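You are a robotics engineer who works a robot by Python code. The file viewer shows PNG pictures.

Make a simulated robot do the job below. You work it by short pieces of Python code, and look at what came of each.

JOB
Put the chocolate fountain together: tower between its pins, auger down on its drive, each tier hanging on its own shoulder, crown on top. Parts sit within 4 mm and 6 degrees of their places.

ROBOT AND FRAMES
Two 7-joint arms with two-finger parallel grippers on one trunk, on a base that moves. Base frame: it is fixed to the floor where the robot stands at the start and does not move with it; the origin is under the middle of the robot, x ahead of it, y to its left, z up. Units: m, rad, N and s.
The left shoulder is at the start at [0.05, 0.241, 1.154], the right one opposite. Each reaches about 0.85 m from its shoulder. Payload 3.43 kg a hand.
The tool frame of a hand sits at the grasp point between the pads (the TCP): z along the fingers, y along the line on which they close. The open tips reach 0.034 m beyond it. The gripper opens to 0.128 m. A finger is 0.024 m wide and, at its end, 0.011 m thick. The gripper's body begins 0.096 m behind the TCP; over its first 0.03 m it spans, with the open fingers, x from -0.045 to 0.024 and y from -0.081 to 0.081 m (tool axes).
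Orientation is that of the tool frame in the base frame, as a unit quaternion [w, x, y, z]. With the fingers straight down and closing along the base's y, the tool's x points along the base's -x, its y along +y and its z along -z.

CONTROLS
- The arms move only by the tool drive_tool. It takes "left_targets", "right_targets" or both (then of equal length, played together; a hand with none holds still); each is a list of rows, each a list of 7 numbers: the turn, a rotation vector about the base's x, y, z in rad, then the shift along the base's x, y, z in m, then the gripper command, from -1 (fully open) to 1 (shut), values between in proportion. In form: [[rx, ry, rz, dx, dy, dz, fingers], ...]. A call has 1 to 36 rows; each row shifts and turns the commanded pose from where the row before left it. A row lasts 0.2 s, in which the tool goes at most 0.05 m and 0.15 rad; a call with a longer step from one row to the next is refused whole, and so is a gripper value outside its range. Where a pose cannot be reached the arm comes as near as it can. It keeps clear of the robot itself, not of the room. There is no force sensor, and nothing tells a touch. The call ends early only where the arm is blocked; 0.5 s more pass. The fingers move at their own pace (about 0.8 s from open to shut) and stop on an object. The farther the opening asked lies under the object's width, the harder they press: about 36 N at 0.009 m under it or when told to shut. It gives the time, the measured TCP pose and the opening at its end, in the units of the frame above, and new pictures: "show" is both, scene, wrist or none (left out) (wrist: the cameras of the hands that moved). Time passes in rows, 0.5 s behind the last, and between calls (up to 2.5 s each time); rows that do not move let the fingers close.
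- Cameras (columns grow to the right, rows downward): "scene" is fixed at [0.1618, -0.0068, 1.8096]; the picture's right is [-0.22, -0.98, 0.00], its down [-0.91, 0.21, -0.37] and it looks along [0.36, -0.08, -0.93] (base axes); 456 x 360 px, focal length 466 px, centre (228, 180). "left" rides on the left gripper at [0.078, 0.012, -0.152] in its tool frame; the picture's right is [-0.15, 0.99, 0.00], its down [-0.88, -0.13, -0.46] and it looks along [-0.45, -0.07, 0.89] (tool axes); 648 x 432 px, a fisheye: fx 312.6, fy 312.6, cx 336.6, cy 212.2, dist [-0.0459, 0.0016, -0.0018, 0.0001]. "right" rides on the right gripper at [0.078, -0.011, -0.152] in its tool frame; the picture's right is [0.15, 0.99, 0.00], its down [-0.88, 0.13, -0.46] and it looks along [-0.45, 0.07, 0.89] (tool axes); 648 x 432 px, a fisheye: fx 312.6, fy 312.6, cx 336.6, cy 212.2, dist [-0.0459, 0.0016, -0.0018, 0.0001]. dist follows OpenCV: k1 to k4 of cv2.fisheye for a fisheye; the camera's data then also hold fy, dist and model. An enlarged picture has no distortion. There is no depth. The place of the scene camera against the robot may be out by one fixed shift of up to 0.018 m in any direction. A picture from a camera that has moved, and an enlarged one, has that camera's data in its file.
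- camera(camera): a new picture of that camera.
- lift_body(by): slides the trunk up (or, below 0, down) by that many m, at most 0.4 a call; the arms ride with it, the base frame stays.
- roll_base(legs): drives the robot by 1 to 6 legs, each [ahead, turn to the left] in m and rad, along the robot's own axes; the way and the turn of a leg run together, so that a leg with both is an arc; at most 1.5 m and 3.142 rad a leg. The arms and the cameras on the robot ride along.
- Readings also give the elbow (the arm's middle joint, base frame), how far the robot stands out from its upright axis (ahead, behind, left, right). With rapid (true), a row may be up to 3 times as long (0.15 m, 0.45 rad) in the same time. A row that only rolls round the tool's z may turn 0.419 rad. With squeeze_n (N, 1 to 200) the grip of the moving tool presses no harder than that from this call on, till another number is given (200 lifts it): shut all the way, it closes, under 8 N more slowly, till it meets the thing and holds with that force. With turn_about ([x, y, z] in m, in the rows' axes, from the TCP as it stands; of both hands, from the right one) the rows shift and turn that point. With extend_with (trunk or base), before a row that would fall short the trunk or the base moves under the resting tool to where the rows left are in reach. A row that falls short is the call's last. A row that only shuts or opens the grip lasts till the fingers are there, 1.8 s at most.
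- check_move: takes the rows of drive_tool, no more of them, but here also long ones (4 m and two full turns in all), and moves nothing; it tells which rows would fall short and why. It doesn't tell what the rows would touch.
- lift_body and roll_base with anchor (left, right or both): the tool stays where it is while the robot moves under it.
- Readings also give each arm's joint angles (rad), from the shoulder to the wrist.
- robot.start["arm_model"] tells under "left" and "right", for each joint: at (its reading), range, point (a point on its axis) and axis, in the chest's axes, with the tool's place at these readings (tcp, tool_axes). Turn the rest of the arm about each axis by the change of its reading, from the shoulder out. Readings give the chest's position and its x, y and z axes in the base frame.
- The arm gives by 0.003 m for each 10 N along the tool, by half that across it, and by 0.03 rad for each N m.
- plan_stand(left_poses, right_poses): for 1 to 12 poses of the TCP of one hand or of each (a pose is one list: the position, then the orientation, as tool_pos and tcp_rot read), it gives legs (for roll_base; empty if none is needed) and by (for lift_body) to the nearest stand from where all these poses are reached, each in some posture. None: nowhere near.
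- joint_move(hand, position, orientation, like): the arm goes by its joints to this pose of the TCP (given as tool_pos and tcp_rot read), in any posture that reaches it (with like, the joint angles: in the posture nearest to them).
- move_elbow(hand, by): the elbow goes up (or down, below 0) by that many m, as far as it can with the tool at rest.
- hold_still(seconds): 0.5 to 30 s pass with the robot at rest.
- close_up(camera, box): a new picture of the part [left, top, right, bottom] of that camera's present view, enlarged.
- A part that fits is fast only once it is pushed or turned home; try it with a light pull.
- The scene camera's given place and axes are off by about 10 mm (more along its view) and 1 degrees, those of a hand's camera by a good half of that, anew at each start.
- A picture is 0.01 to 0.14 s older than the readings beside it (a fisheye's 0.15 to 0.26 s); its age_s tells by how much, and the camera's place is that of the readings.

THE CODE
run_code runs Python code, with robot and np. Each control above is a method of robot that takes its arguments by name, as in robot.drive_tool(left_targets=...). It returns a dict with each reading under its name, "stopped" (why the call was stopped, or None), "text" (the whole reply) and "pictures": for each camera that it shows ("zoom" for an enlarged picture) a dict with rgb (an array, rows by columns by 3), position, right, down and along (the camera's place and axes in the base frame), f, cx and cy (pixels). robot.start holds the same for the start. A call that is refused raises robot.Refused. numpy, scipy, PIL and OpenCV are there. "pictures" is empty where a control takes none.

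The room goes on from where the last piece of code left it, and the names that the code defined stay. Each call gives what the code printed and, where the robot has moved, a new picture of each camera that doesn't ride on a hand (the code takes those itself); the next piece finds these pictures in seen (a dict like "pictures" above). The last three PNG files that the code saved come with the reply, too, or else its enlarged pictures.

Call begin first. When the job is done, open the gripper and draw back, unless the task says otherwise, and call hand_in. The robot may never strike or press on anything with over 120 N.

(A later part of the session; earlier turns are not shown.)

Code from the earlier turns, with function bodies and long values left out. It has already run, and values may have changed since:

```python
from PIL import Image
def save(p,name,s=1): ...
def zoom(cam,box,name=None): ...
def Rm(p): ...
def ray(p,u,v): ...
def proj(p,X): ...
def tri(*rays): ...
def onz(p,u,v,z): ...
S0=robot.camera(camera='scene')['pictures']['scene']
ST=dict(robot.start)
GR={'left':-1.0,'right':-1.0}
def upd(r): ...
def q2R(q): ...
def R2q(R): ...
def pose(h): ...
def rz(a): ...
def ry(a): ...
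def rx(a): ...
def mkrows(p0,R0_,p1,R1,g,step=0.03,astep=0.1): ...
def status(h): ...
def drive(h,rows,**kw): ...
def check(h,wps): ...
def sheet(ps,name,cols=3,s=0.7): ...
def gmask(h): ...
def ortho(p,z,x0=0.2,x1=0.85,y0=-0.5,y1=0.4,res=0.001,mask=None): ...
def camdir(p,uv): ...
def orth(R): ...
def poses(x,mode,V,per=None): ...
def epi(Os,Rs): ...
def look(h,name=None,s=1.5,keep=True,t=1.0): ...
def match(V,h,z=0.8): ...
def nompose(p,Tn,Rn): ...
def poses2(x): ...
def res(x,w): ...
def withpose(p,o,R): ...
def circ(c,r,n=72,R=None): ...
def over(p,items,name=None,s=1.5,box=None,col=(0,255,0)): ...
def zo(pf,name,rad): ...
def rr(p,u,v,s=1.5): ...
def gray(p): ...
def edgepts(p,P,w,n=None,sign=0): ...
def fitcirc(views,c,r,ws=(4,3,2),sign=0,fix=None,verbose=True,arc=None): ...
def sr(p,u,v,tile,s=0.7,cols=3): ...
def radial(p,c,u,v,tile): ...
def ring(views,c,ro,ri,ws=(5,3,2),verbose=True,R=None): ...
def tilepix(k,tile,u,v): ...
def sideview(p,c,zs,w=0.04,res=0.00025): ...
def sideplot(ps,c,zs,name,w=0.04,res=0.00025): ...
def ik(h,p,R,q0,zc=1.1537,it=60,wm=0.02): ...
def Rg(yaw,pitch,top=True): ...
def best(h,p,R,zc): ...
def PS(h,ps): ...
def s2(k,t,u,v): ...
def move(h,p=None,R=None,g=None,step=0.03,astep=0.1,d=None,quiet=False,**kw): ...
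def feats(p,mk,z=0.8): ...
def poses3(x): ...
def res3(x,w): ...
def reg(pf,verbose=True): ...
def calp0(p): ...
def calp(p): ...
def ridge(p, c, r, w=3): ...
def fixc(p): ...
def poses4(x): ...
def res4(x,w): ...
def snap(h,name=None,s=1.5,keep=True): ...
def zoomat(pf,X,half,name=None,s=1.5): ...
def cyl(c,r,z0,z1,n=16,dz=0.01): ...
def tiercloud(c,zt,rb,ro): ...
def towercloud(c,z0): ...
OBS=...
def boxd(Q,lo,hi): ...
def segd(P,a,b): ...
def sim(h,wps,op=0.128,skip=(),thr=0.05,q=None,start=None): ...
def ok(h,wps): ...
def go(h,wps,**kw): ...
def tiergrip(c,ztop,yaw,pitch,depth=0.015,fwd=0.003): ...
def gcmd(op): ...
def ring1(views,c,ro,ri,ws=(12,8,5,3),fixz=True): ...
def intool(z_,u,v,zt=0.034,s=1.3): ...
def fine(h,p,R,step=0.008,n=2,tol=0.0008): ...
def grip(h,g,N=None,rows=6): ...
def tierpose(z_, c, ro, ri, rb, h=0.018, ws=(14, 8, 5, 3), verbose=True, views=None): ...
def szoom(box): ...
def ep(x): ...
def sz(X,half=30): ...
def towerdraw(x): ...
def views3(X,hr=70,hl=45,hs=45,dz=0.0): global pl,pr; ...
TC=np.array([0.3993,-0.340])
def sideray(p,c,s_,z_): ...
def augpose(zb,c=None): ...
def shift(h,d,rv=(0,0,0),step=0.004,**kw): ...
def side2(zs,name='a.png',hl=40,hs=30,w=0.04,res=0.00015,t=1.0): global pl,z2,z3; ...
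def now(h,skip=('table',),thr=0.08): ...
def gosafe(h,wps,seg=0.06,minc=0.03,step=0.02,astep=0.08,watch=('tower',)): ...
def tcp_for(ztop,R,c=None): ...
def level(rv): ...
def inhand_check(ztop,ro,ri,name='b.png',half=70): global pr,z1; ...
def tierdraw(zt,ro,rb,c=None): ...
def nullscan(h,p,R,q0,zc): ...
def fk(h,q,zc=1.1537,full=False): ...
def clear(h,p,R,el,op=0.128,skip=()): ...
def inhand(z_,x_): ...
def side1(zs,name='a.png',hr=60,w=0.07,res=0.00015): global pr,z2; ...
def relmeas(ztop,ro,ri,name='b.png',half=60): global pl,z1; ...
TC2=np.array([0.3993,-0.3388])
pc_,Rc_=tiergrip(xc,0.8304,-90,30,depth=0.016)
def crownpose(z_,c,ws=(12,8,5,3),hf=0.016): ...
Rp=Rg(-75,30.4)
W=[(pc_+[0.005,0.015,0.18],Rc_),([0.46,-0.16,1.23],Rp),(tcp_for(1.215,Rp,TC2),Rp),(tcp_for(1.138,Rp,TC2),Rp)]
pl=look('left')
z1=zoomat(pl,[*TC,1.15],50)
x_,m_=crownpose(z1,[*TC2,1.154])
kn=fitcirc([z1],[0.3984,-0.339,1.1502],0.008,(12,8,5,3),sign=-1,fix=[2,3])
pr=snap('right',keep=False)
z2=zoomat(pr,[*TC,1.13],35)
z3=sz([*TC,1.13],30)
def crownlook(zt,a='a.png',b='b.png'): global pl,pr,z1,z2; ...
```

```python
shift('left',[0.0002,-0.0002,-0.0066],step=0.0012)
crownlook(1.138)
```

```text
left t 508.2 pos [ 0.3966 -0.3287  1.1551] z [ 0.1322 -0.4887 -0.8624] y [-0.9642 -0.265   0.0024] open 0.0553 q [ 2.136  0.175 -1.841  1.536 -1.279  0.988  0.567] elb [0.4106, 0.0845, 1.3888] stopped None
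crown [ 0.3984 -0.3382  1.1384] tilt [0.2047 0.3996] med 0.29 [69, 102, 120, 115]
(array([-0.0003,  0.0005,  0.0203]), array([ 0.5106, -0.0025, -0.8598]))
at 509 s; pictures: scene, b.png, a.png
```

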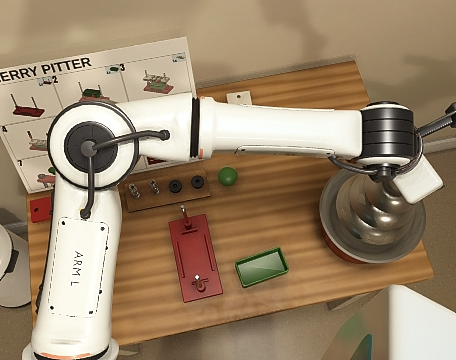

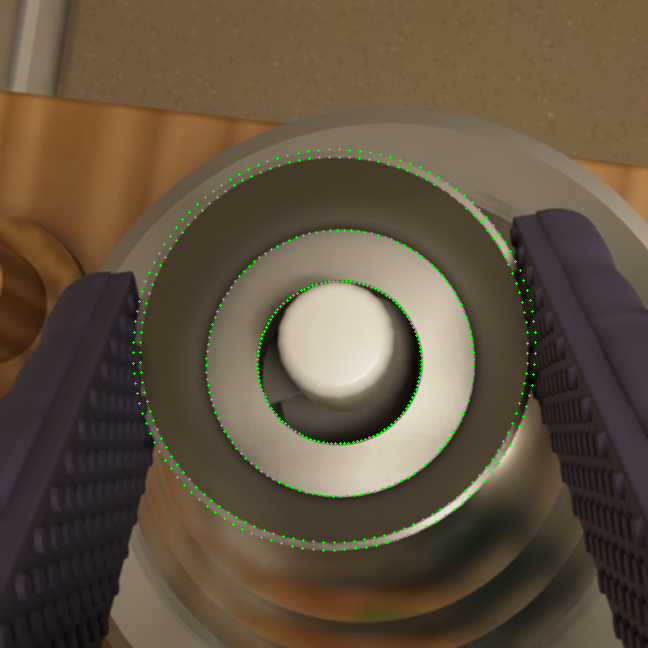

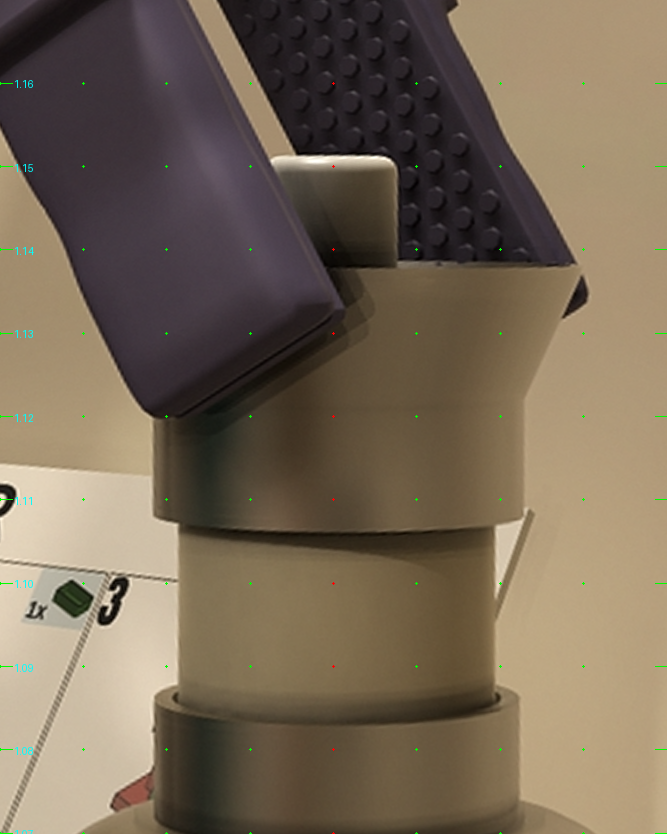

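```python
grip('left',gcmd(0.068),rows=4); grip('left',gcmd(0.10),rows=4)
f=np.array([np.cos(np.radians(-75)),np.sin(np.radians(-75)),0])
shift('left',-0.01*f+[0,0,0.03],step=0.008); shift('left',-0.04*f+[0,0,0.03],step=0.015)
pl=look('left'); reg(pl,False); z1=zoomat(pl,[*TC,1.13],50); x_,m_=crownpose(z1,[*TC2,1.138]); over(z1,m_,'c.png',s=1.0)
GR['left']=-1.0
go('left',[([0.44,-0.14,1.22],Rg(-80,50)),([0.52,0.02,1.12],Rg(-100,80)),([0.52,0.0,1.07],Rg(-100,95))],step=0.025)
pl=look('left','b.png'); pr=snap('right')
z2=zoomat(pr,[*TC,1.02],95); z4=zoomat(pl,[*TC,1.02],75)
sideplot([z2,z4],TC,(0.86,1.17),'a.png',w=0.11,res=0.0003)
```

```text
left t 510.6 pos [ 0.3969 -0.3293  1.1559] z [ 0.1322 -0.4887 -0.8624] y [-0.9642 -0.265   0.0024] open 0.0674 q [ 2.136  0.175 -1.843  1.538 -1.283  0.984  0.569] elb [0.4108, 0.0824, 1.3848] stopped None
left t 512.0 pos [ 0.3969 -0.3293  1.1559] z [ 0.1322 -0.4887 -0.8624] y [-0.9642 -0.265   0.0024] open 0.0996 q [ 2.136  0.175 -1.843  1.538 -1.283  0.984  0.569] elb [0.4108, 0.0824, 1.3848] stopped None
left t 513.3 pos [ 0.3953 -0.3182  1.186 ] z [ 0.1327 -0.4916 -0.8606] y [-0.9642 -0.2653  0.0029] open 0.0996 q [ 2.192  0.201 -1.819  1.539 -1.222  1.031  0.539] elb [0.404, 0.0924, 1.3984] stopped None
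left t 514.5 pos [ 0.3844 -0.2788  1.2149] z [ 0.1341 -0.4898 -0.8615] y [-0.9637 -0.2668  0.0016] open 0.0996 q [ 2.267  0.307 -1.78   1.66  -1.187  1.082  0.564] elb [0.4051, 0.1322, 1.4134] stopped None
crown [ 0.3985 -0.3379  1.1389] tilt [0.1411 0.0603] med 0.25 [72, 120, 120, 92]
left t 520.7 pos [0.5209 0.0009 1.0686] z [-0.1699 -0.9811  0.093 ] y [-0.9854  0.1704 -0.003 ] open 0.1279 q [ 1.422  1.382 -1.995  1.67   0.387  1.075 -2.295] elb [0.3785, 0.4084, 1.207] stopped None
at 522 s; pictures: scene, c.png, b.png, a.png
```

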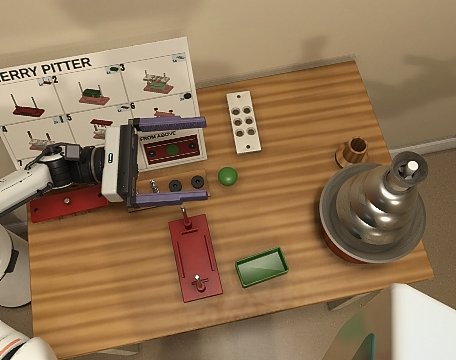

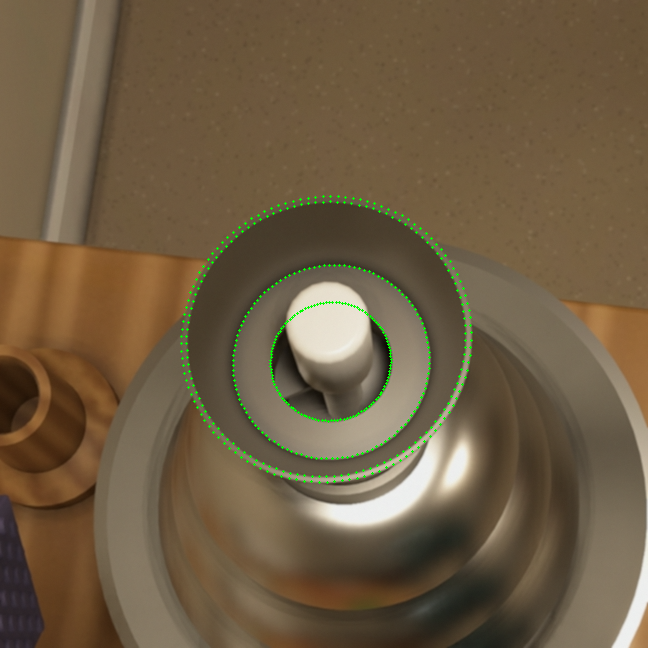

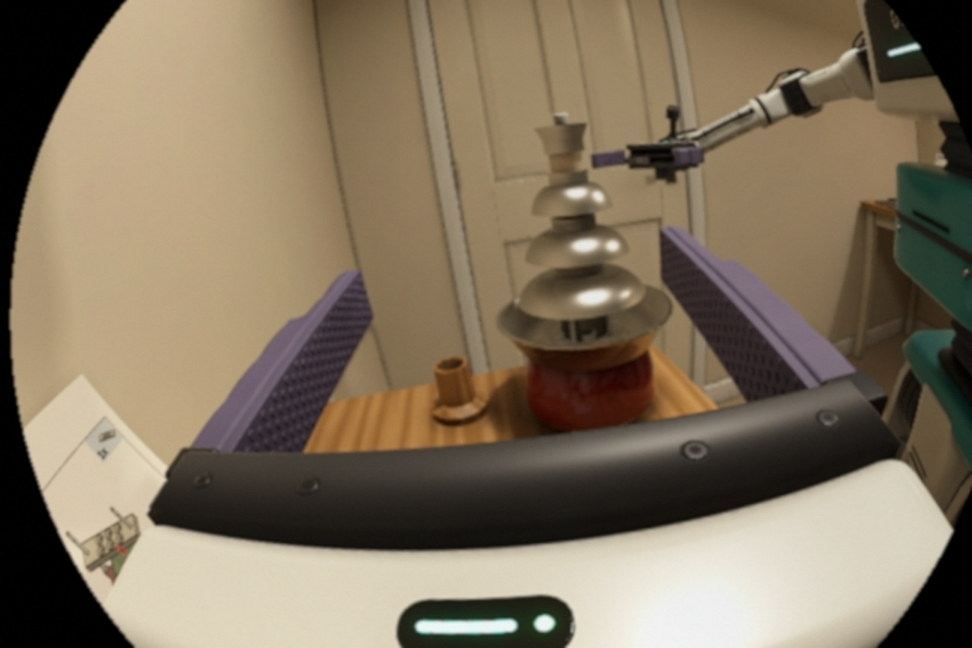

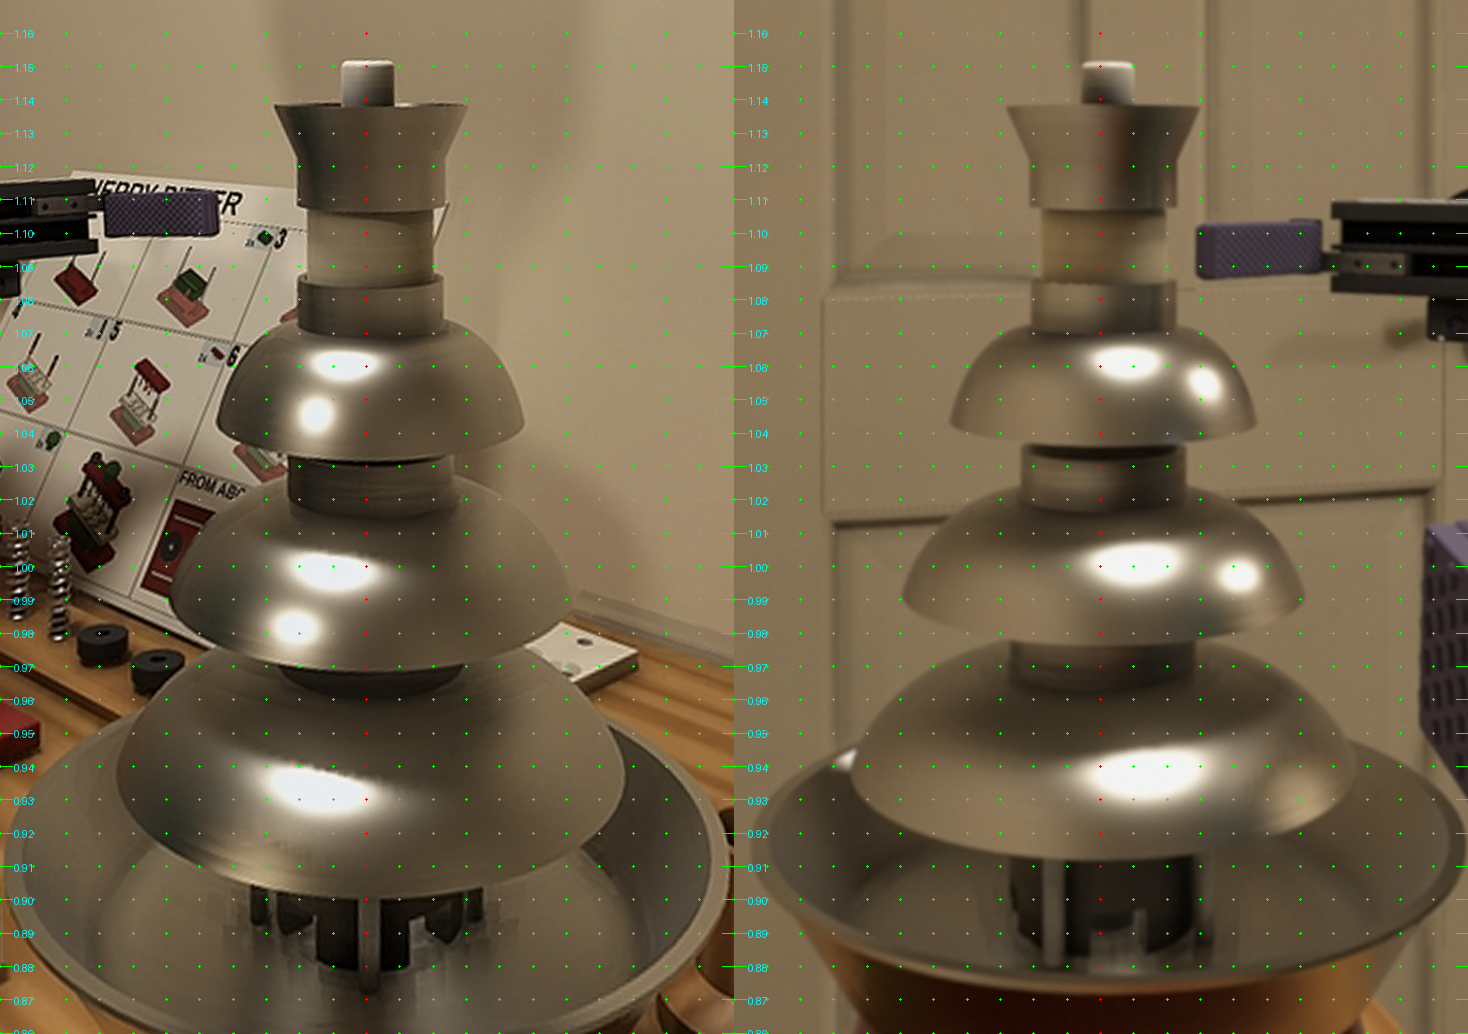

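```python
go('left',[([0.52,0.08,1.16],Rg(-100,75)),([0.52,0.22,1.24],Rg(-100,55))],step=0.025)
go('right',[([0.15,-0.58,1.12],Rg(45,85))],step=0.025)
upd(robot.hold_still(seconds=4)); now('left',thr=0.2); now('right',thr=0.3)
pr=snap('right'); z2=zoomat(pr,[*TC,1.02],80); sideplot([z2],TC,(0.86,1.17),'b.png',w=0.11,res=0.0004)
Sn=robot.camera(camera='scene')['pictures']['scene']
Image.fromarray(np.concatenate([S0['rgb'],Sn['rgb'],(S0['rgb']//2+Sn['rgb']//2)],1).astype(np.uint8)).save('a.png')
print(ST['left_opening'],ST['right_opening'])
```

```text
left t 525.0 pos [0.5187 0.2192 1.2402] z [-0.1398 -0.8091 -0.5708] y [-0.9851  0.1719 -0.0025] open 0.1279 q [ 1.824  1.7   -1.271  1.489 -0.67   1.791 -1.059] elb [0.2987, 0.4632, 1.2227] stopped None
right t 526.3 pos [ 0.1511 -0.5787  1.1192] z [ 0.704   0.7047 -0.0879] y [ 0.7076 -0.7066  0.0018] open 0.1281 q [ 1.271  1.518 -1.52   1.234 -0.021  1.58  -1.813] elb [-0.2018, -0.5202, 1.2117] stopped None
  now [0.5187 0.2189 1.2399] el [0.301, 0.4643, 1.2197] {}
  now [ 0.1512 -0.5786  1.119 ] el [-0.2018, -0.5202, 1.2117] {'pan': (0.273, 'fing'), 'tower': (0.276, 'fing')}
0.1279 0.1281
at 530 s; pictures: scene, b.png, a.png
```

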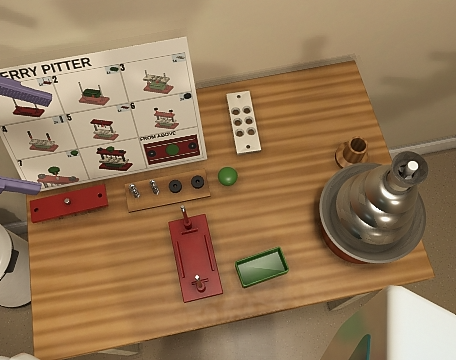

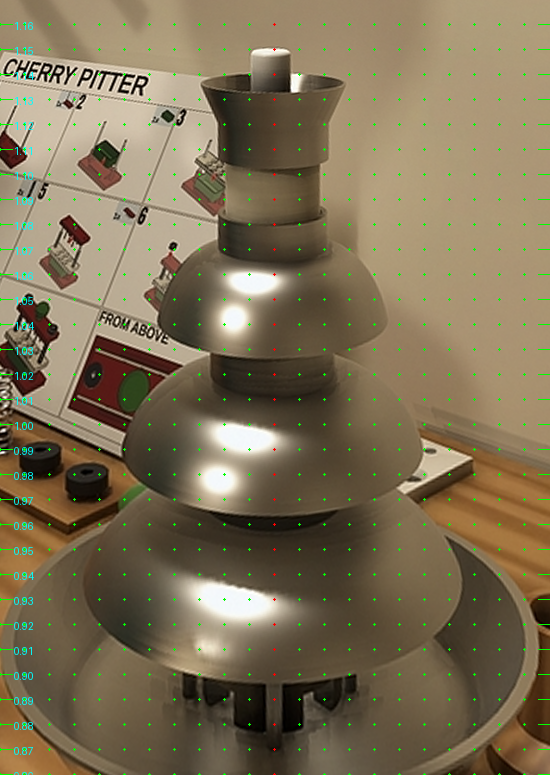

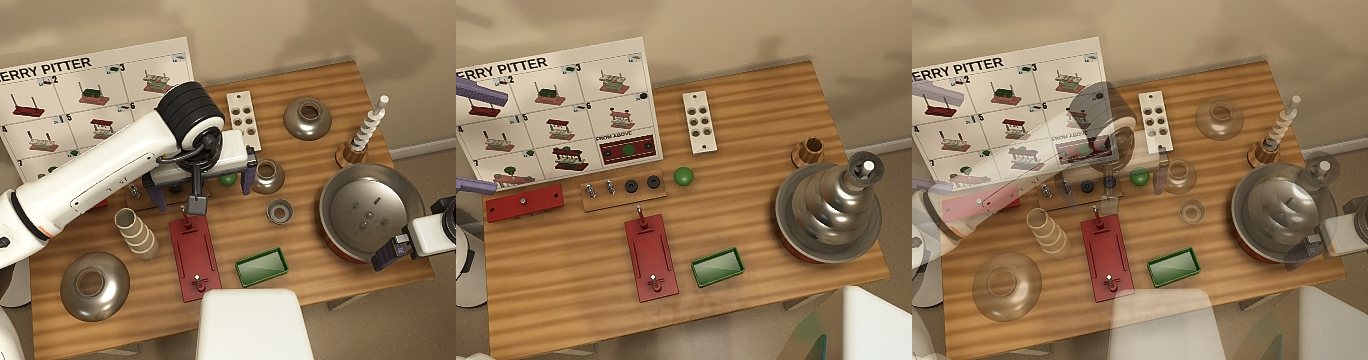

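Request:
hand_in()

```text
Handed in.
```

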